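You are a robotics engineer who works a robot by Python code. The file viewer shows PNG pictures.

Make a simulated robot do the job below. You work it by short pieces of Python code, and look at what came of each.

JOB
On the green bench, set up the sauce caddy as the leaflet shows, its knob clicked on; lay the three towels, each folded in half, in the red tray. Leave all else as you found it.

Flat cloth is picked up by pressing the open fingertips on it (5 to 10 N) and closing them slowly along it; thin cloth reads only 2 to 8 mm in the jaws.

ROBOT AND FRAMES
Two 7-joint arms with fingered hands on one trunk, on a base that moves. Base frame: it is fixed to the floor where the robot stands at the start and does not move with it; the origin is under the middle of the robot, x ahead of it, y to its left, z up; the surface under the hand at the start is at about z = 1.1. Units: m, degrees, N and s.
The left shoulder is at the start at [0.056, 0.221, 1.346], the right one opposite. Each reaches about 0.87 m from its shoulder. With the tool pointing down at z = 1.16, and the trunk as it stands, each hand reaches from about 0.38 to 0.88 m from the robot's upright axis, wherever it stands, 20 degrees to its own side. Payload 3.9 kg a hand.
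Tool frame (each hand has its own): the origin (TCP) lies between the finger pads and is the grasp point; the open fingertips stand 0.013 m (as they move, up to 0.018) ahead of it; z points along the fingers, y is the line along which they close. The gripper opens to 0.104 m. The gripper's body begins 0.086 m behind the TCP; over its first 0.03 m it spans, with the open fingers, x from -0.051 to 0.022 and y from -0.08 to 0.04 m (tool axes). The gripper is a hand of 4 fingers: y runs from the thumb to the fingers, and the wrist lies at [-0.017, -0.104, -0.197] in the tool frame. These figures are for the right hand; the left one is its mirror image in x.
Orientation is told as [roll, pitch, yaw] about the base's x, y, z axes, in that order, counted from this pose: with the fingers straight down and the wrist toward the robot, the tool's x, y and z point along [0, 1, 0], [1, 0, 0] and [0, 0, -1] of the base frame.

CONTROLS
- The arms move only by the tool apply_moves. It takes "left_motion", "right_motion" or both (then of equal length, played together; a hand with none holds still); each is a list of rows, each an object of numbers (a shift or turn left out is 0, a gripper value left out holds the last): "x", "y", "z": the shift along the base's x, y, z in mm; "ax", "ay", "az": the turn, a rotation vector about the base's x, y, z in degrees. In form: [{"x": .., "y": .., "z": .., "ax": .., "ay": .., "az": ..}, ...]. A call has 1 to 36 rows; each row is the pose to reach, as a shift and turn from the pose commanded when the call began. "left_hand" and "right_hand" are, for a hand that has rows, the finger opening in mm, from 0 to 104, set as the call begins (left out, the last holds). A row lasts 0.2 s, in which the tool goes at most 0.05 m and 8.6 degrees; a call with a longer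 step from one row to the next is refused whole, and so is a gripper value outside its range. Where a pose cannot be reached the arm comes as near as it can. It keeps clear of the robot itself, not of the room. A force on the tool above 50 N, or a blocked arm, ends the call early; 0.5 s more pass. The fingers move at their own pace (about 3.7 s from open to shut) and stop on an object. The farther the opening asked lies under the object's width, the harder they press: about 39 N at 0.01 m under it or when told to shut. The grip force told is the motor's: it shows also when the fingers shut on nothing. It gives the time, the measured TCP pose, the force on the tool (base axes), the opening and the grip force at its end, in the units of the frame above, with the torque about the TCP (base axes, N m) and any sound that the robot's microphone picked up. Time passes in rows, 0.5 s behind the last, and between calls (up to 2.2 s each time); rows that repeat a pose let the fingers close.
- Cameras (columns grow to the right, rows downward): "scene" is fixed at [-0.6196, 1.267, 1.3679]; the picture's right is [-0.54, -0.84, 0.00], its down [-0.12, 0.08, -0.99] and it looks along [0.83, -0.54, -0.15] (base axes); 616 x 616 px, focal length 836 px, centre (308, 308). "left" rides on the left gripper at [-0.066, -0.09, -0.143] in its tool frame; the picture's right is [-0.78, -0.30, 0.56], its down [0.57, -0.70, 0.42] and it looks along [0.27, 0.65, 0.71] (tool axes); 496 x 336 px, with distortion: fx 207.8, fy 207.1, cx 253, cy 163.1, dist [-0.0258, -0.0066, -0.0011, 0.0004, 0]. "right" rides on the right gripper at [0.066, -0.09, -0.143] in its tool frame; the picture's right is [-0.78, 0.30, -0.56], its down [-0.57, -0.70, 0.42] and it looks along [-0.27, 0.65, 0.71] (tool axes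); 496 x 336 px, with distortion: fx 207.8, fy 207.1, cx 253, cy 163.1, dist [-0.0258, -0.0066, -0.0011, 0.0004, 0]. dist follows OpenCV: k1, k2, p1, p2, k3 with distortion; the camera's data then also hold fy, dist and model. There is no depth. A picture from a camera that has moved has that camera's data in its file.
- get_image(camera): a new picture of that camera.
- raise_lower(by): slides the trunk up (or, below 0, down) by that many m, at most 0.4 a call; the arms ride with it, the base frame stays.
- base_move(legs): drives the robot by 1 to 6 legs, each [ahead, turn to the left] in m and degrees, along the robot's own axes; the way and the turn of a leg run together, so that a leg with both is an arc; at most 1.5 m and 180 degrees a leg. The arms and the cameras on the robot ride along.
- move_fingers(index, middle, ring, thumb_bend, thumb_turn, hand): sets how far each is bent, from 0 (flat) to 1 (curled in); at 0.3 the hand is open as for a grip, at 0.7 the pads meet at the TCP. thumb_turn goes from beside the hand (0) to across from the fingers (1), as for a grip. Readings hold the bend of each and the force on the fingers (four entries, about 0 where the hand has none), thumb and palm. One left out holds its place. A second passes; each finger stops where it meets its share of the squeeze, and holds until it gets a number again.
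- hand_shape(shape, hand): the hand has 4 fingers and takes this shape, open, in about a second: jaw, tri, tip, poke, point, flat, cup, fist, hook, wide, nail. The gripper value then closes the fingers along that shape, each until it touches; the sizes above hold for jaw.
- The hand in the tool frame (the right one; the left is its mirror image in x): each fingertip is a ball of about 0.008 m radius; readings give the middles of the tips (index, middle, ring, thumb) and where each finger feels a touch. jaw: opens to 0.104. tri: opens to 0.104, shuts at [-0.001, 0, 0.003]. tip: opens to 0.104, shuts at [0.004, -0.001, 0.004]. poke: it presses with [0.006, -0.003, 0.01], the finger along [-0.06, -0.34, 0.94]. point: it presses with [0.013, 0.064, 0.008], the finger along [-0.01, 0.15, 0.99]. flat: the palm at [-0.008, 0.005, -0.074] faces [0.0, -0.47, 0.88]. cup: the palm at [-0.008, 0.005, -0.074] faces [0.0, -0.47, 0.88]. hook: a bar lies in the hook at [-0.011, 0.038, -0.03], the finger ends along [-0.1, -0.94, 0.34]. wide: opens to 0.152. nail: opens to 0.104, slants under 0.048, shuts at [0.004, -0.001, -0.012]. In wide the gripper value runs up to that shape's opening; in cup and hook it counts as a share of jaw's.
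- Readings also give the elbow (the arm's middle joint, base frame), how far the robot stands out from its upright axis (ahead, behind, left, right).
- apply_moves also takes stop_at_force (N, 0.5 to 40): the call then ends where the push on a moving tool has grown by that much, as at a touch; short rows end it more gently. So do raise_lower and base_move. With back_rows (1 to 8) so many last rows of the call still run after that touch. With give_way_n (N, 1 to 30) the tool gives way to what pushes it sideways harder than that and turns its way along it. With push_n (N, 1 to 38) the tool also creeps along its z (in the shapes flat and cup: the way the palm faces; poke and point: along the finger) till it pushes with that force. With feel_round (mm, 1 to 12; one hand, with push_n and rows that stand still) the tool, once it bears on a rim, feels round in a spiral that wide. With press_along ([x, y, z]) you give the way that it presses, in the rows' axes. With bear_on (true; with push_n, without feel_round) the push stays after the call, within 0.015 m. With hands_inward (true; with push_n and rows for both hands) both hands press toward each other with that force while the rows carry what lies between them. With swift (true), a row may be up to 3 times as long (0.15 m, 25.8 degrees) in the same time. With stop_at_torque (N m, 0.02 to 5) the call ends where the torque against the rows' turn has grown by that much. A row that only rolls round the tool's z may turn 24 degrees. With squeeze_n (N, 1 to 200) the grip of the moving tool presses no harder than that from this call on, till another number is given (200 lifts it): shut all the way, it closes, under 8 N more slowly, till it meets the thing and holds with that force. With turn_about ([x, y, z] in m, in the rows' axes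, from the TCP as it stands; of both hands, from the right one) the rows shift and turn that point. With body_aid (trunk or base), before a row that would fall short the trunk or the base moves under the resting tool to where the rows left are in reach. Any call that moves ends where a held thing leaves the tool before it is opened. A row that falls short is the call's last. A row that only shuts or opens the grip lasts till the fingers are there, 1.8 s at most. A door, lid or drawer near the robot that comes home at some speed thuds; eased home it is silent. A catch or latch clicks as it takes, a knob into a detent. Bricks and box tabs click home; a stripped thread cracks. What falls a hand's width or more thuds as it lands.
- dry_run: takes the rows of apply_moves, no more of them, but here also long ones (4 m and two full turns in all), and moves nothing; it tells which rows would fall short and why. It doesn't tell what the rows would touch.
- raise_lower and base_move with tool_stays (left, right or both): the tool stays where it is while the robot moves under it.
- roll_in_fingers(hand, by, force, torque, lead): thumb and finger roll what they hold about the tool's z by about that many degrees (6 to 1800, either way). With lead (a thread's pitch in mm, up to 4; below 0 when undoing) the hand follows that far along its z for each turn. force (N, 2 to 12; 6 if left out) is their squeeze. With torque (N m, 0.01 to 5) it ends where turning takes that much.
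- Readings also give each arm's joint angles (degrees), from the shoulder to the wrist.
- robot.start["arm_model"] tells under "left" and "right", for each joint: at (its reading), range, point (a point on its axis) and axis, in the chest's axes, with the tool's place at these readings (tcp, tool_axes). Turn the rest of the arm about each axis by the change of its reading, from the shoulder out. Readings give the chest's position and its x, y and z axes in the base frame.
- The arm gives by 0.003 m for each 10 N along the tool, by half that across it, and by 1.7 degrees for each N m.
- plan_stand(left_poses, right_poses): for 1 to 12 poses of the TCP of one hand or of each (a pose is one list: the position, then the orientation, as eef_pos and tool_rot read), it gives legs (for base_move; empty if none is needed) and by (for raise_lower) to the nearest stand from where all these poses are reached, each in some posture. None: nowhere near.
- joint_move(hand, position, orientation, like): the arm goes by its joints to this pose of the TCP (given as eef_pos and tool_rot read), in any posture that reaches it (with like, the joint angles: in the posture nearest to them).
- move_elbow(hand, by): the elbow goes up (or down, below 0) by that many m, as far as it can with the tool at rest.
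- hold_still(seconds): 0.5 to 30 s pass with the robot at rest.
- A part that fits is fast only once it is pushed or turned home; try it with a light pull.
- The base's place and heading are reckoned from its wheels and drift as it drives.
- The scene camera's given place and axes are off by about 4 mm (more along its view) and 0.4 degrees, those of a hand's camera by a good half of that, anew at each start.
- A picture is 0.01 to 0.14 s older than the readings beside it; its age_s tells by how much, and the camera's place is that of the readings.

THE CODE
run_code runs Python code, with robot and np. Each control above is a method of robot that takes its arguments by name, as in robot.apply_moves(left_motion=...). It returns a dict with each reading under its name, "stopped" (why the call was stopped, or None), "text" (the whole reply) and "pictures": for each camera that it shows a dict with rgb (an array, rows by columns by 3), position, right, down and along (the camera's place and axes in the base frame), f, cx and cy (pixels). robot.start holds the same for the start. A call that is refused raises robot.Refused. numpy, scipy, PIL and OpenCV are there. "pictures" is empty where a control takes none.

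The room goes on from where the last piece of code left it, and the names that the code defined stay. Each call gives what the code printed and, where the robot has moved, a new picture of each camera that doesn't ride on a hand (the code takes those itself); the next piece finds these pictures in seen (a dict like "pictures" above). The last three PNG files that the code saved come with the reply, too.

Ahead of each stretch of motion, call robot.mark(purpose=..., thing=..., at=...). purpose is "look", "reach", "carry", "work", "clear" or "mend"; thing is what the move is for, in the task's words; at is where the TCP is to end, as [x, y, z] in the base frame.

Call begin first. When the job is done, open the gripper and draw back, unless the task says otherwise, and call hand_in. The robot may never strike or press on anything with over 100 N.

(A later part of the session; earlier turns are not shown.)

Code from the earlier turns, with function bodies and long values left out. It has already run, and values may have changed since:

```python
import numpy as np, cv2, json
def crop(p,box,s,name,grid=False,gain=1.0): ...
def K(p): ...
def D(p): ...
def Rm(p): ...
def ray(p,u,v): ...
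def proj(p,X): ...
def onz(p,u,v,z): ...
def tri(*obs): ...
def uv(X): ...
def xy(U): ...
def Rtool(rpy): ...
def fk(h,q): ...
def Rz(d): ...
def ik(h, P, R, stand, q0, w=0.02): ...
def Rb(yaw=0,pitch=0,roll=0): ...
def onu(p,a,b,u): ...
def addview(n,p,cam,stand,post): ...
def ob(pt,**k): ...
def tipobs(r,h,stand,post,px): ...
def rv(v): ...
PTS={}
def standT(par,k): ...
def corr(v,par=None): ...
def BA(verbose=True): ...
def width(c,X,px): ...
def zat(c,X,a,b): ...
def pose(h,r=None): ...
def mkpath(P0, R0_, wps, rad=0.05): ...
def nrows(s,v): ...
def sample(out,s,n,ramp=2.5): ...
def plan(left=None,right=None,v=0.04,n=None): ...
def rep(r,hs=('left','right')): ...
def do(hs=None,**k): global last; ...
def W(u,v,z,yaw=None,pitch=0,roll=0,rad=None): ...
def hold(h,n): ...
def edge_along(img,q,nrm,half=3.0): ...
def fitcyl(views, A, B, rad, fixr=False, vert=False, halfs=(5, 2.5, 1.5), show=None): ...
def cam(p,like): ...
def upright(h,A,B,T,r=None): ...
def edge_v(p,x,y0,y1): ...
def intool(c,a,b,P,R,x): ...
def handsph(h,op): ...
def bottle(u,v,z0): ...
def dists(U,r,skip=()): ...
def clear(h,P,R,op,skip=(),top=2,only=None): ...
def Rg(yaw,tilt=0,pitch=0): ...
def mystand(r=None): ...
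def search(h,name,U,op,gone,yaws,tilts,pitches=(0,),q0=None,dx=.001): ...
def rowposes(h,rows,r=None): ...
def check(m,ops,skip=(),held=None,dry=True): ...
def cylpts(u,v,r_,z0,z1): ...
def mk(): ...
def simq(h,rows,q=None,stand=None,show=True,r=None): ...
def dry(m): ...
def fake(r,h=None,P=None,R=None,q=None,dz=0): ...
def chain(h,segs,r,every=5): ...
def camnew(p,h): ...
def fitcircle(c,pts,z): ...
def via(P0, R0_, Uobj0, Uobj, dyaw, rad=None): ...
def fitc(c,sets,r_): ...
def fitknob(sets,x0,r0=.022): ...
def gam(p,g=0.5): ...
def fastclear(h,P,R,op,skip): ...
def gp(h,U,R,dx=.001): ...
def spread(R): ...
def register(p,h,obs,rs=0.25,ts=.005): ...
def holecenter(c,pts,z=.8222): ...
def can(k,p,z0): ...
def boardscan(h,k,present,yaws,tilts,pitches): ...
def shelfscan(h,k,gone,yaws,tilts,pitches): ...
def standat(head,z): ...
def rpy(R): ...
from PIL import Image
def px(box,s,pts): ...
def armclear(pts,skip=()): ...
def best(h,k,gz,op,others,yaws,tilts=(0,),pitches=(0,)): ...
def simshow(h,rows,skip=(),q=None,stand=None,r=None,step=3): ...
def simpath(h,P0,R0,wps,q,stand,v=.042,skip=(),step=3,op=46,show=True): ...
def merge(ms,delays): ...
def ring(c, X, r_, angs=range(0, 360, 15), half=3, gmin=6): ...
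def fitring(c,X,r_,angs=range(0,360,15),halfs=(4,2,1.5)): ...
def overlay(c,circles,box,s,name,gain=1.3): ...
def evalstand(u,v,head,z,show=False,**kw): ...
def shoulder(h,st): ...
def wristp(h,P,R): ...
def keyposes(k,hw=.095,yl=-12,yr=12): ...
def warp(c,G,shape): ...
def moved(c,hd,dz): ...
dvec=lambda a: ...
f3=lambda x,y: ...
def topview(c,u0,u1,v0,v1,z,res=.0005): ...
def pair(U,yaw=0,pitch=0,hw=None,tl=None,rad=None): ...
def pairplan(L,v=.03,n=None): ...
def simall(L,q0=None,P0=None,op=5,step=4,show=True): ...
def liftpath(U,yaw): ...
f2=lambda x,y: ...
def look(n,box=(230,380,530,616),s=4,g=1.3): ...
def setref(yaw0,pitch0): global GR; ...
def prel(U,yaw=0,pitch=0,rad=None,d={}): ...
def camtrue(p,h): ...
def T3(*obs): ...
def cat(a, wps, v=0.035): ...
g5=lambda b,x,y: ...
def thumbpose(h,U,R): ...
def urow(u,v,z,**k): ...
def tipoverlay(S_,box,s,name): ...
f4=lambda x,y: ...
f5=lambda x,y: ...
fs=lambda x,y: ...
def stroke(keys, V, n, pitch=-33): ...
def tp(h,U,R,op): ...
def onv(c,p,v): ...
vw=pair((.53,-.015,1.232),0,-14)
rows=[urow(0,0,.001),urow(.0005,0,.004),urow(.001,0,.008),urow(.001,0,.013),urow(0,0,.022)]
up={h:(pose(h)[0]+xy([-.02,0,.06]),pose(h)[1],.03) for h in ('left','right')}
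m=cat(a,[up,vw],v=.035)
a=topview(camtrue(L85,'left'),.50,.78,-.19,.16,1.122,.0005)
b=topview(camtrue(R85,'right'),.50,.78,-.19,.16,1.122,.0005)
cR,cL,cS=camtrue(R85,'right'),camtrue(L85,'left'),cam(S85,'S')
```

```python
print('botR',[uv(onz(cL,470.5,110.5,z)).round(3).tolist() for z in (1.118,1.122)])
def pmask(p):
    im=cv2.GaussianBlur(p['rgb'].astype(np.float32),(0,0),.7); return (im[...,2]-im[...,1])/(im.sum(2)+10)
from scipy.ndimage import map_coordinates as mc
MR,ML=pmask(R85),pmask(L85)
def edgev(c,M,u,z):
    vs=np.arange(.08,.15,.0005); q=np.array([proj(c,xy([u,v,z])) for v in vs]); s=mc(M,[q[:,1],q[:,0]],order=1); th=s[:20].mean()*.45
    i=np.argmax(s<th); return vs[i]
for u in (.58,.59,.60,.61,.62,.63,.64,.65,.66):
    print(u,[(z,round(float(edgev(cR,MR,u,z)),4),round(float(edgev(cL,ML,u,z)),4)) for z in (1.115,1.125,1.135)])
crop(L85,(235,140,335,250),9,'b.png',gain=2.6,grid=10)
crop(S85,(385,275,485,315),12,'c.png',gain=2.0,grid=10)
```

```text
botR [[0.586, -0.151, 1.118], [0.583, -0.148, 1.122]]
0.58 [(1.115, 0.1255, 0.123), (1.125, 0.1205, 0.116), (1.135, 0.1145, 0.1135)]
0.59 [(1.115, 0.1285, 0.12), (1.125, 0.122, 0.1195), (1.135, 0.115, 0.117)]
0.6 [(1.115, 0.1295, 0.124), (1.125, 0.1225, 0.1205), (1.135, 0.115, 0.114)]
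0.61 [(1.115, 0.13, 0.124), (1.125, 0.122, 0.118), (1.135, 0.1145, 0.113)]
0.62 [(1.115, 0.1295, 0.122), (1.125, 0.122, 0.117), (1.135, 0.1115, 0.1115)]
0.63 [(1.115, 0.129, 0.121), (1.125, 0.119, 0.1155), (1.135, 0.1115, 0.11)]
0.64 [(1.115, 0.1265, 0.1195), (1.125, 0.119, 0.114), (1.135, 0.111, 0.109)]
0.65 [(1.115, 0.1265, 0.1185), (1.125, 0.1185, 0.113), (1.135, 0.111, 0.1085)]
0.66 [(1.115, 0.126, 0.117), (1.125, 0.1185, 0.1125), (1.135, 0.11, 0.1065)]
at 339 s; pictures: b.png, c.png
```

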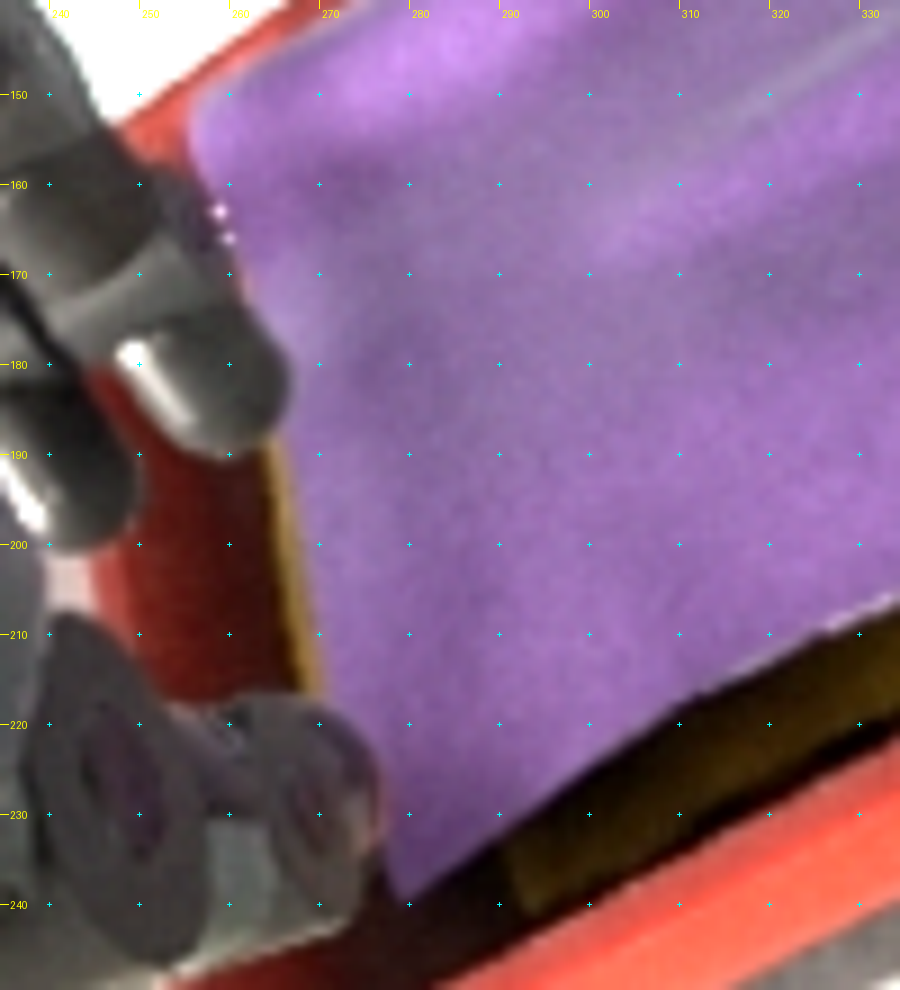

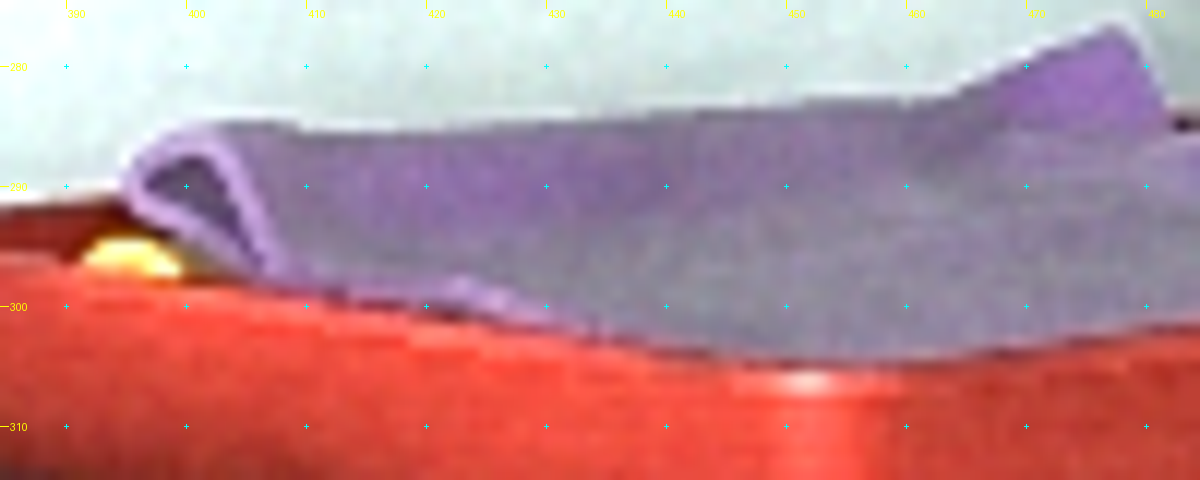

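```python
pts=[((437,303.2),.114),((430,301),.112),((423,298.7),.110),((415,299),.108),((408.5,297.8),.105),((406,293.5),.103),((403.5,288.5),.101),((401,286),.100),((398,286.8),.100),((395.5,289.5),.100),((398,292.5),.100),((402,295.5),.101),((406,298.3),.102)]
Q=[np.array([.5698,.1214,1.1145])]+[onv(cS,p,v) for p,v in pts]
s=0
for a,b in zip(Q[:-1],Q[1:]):
    s+=np.linalg.norm(b-a); print(b,round(s,4))
print('flat length',np.linalg.norm(PTS['pFL']-PTS['pNL']))
# free edge of the top layer: heights
def edgeu(c,M,v,z):
    us=np.arange(.60,.53,-.0004); q=np.array([proj(c,xy([u,v,z])) for u in us]); s=mc(M,[q[:,1],q[:,0]],order=1); th=s[:20].mean()*.3
    return us[np.argmax(s<th)]
print([(round(v,2),round(float(edgeu(cR,MR,v,1.125)),3),round(float(edgeu(cL,ML,v,1.125)),3)) for v in np.arange(.10,-.13,-.02)])
g=lambda c:topview(c,.53,.66,-.17,.14,1.128,.0003).astype(float)
a=np.vstack([g(cL),g(cR)]); lum=a.mean(2); lo,hi=np.percentile(lum[40:300,150:900],[1,99.5])
Image.fromarray(np.clip((lum-lo+8)/(hi-lo+12)*255,0,255).astype(np.uint8)).save('a.png')
```

```text
[0.6062 0.114  1.1325] 0.0413
[0.6257 0.112  1.1345] 0.061
[0.6456 0.11   1.1367] 0.0811
[0.6683 0.108  1.1335] 0.1041
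[0.6885 0.105  1.1335] 0.1245
[0.6973 0.103  1.1412] 0.1364
[0.7062 0.101  1.1503] 0.1493
[0.7141 0.1    1.1546] 0.1583
[0.7224 0.1    1.1521] 0.167
[0.7292 0.1    1.1459] 0.1762
[0.7221 0.1    1.1404] 0.1852
[0.7099 0.101  1.1356] 0.1983
[0.6979 0.102  1.1312] 0.2112
flat length 0.34168765144603425
[(np.float64(0.1), 0.556, 0.564), (np.float64(0.08), 0.561, 0.566), (np.float64(0.06), 0.561, 0.566), (np.float64(0.04), 0.561, 0.566), (np.float64(0.02), 0.559, 0.564), (np.float64(-0.0), 0.556, 0.561), (np.float64(-0.02), 0.554, 0.559), (np.float64(-0.04), 0.554, 0.559), (np.float64(-0.06), 0.555, 0.56), (np.float64(-0.08), 0.555, 0.56), (np.float64(-0.1), 0.555, 0.559), (np.float64(-0.12), 0.55, 0.553)]
at 339 s; pictures: a.png
```

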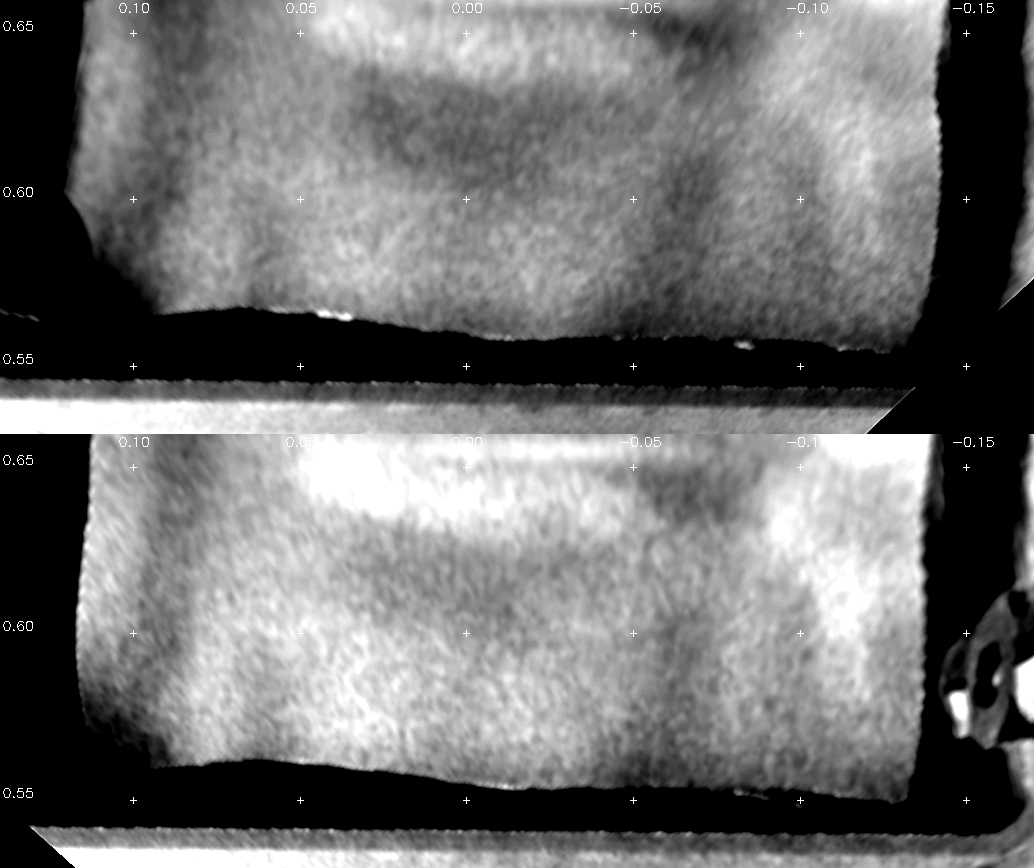

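```python
fin=pair((.455,-.015,1.25),0,-12,hw=.125)
m=pairplan([fin],v=.02)
check(m,{'left':90,'right':90},(),dry=True)
robot.mark(purpose='clear',thing='purple towel',at=[float(x) for x in fin['right'][0]])
do(**m,left_hand=80,right_hand=80)
look(86,g=1.4)
S0=robot.start['pictures']['scene']['rgb']
Image.fromarray(np.hstack([S0,S86['rgb']])).resize((1848,924),Image.BICUBIC).save('c.png')
```

```text
left 7 rows; clearance []
right 7 rows; clearance []
hand-hand min 0.025
every row is in reach
t 341.2 stopped: None
left joints allow a turn about the tool's z of: [240.0, -110.0]
right joints allow a turn about the tool's z of: [150.0, -200.0]
left uv [0.4561 0.1081 1.25  ] rot [-1.5, -12.1, 7.5] F [0.3, -0.1, 0.1] T [-0.01, 0.03, 0.01] gap 0.0813 grip 0.0 ff [0.0, 0.0, 0.0, 0.0, 0.1, 0.1]
   q [95.8, 50.0, -60.4, 122.9, 61.9, -101.5, 92.7] elbow [0.31 0.47 1.32] tips [[-0.0109, 0.0481, 0.0038], [0.0107, 0.0472, 0.0029], [0.0335, 0.0482, 0.0011], [0.0, -0.0488, 0.003]]
right uv [ 0.4543 -0.1429  1.2499] rot [1.6, -12.0, 7.2] F [0.0, 0.3, -0.1] T [-0.04, 0.0, -0.02] gap 0.0821 grip 0.1 ff [0.0, 0.0, 0.0, 0.1, 0.0, 0.0]
   q [38.4, 70.7, -0.5, 128.4, 66.1, -92.0, 43.6] elbow [ 0.11 -0.33  1.18] tips [[0.0109, 0.0465, 0.0041], [-0.0113, 0.0476, 0.0035], [-0.0343, 0.0478, 0.0001], [0.0005, -0.0487, 0.0033]]
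chest [-0.0838, 0.1551, 1.2214]
at 341 s; pictures: scene, a.png, b.png, c.png
```

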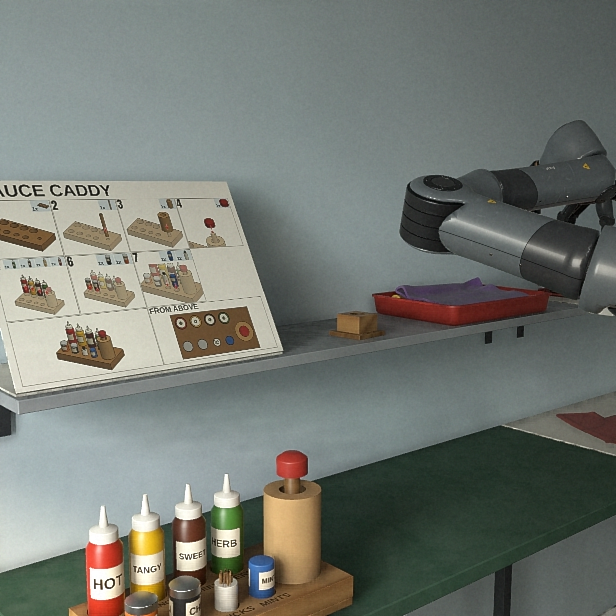

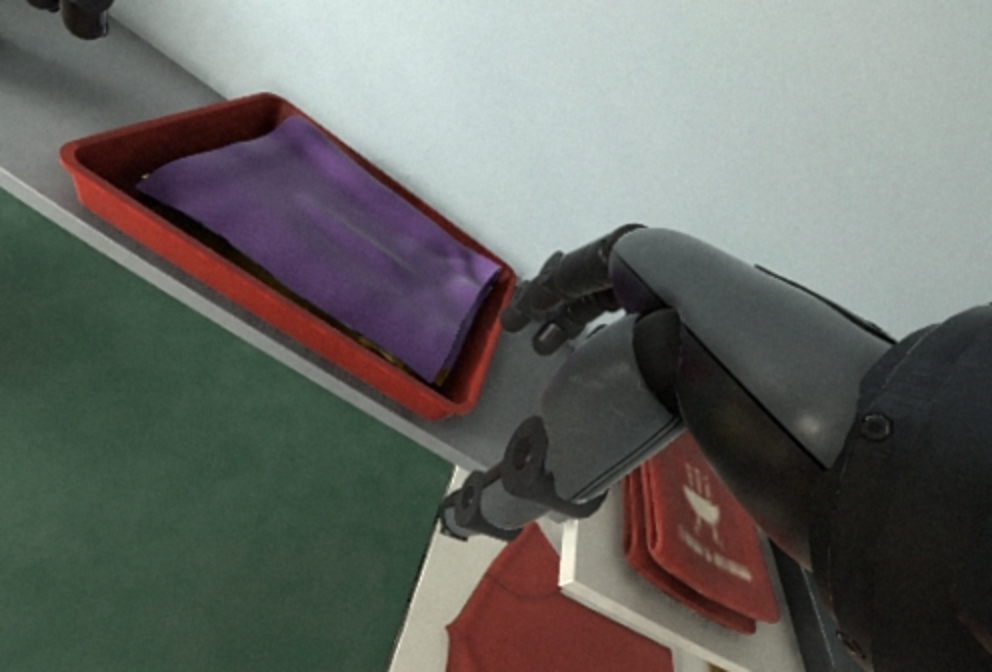

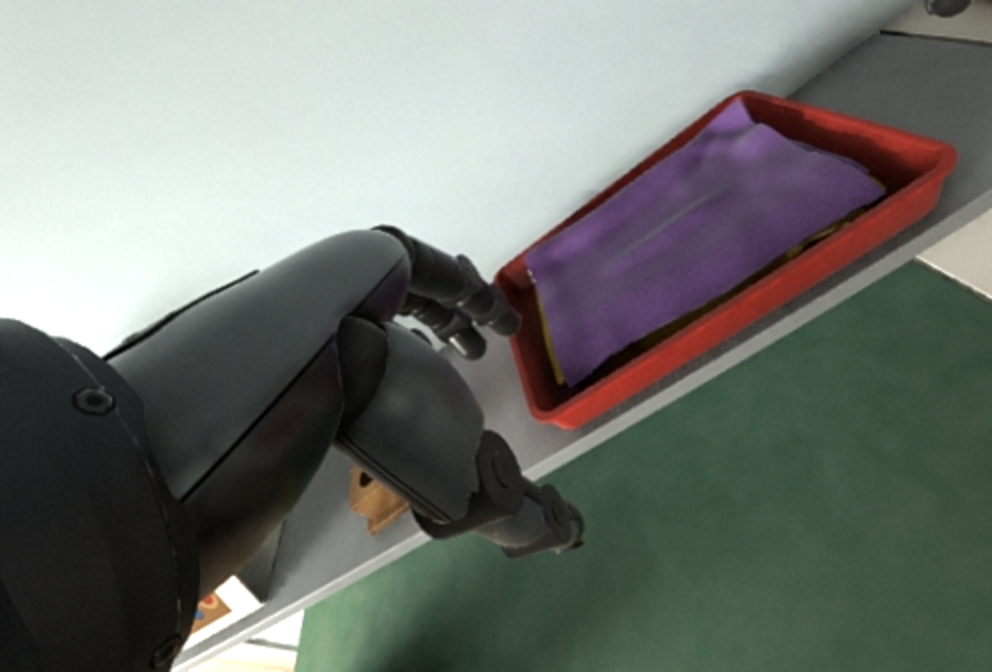

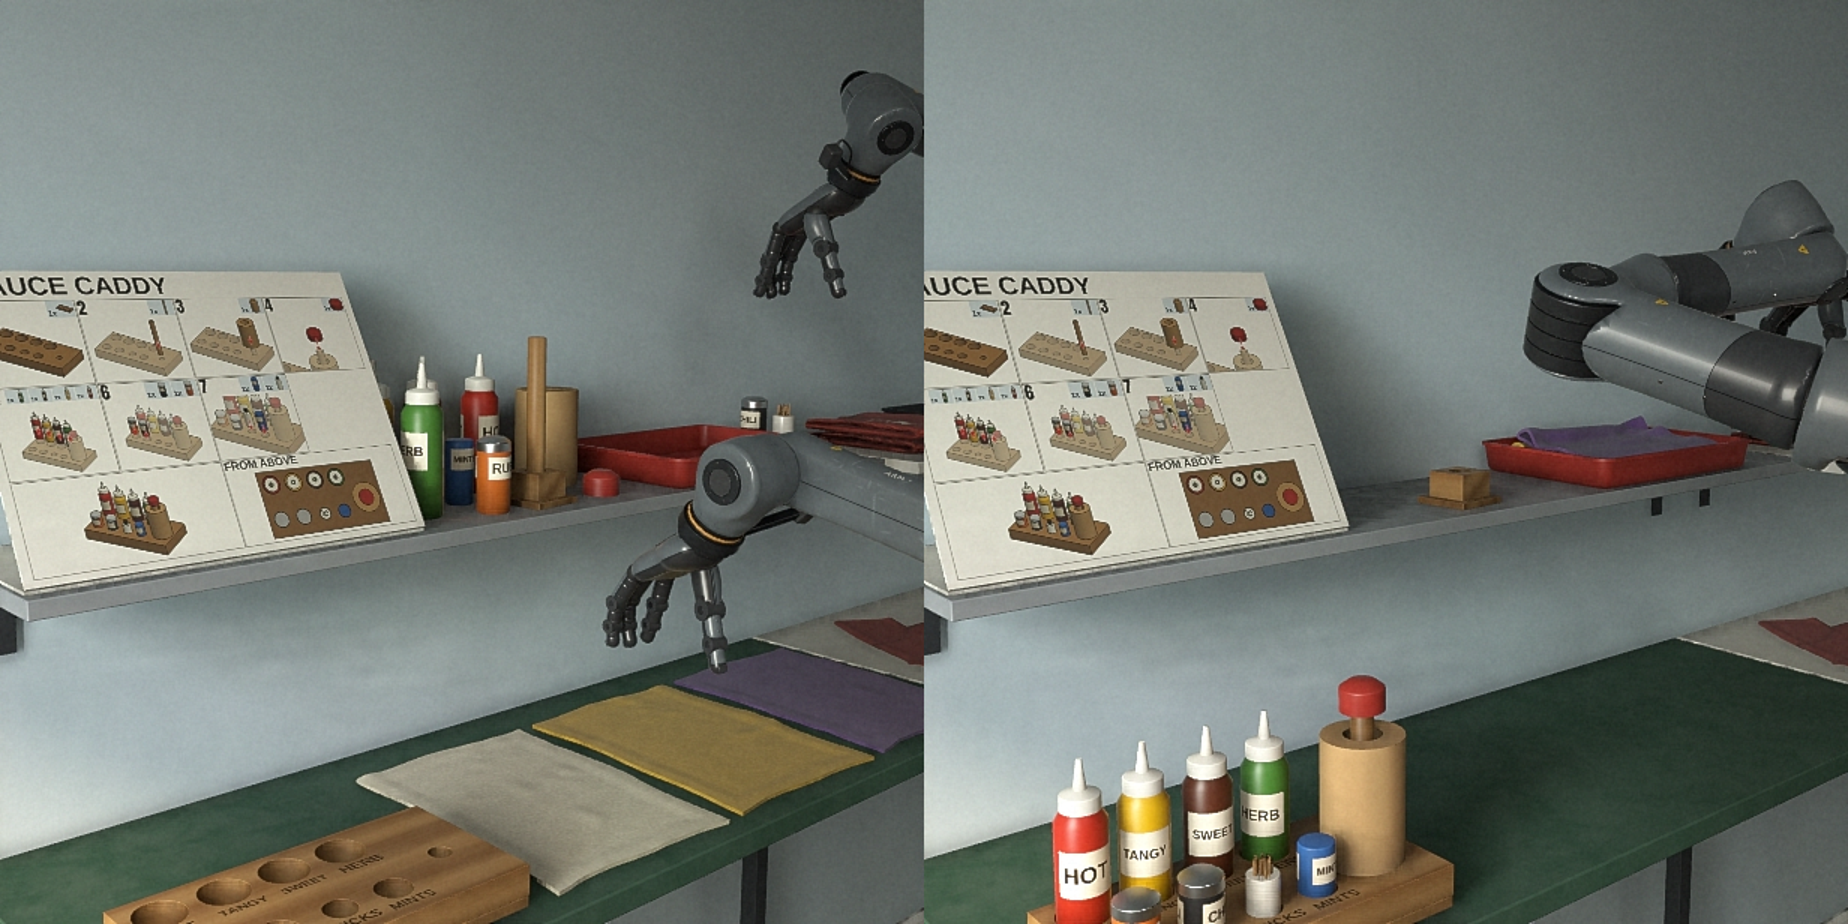

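Request:
hand_in()

```text
Handed in.
```

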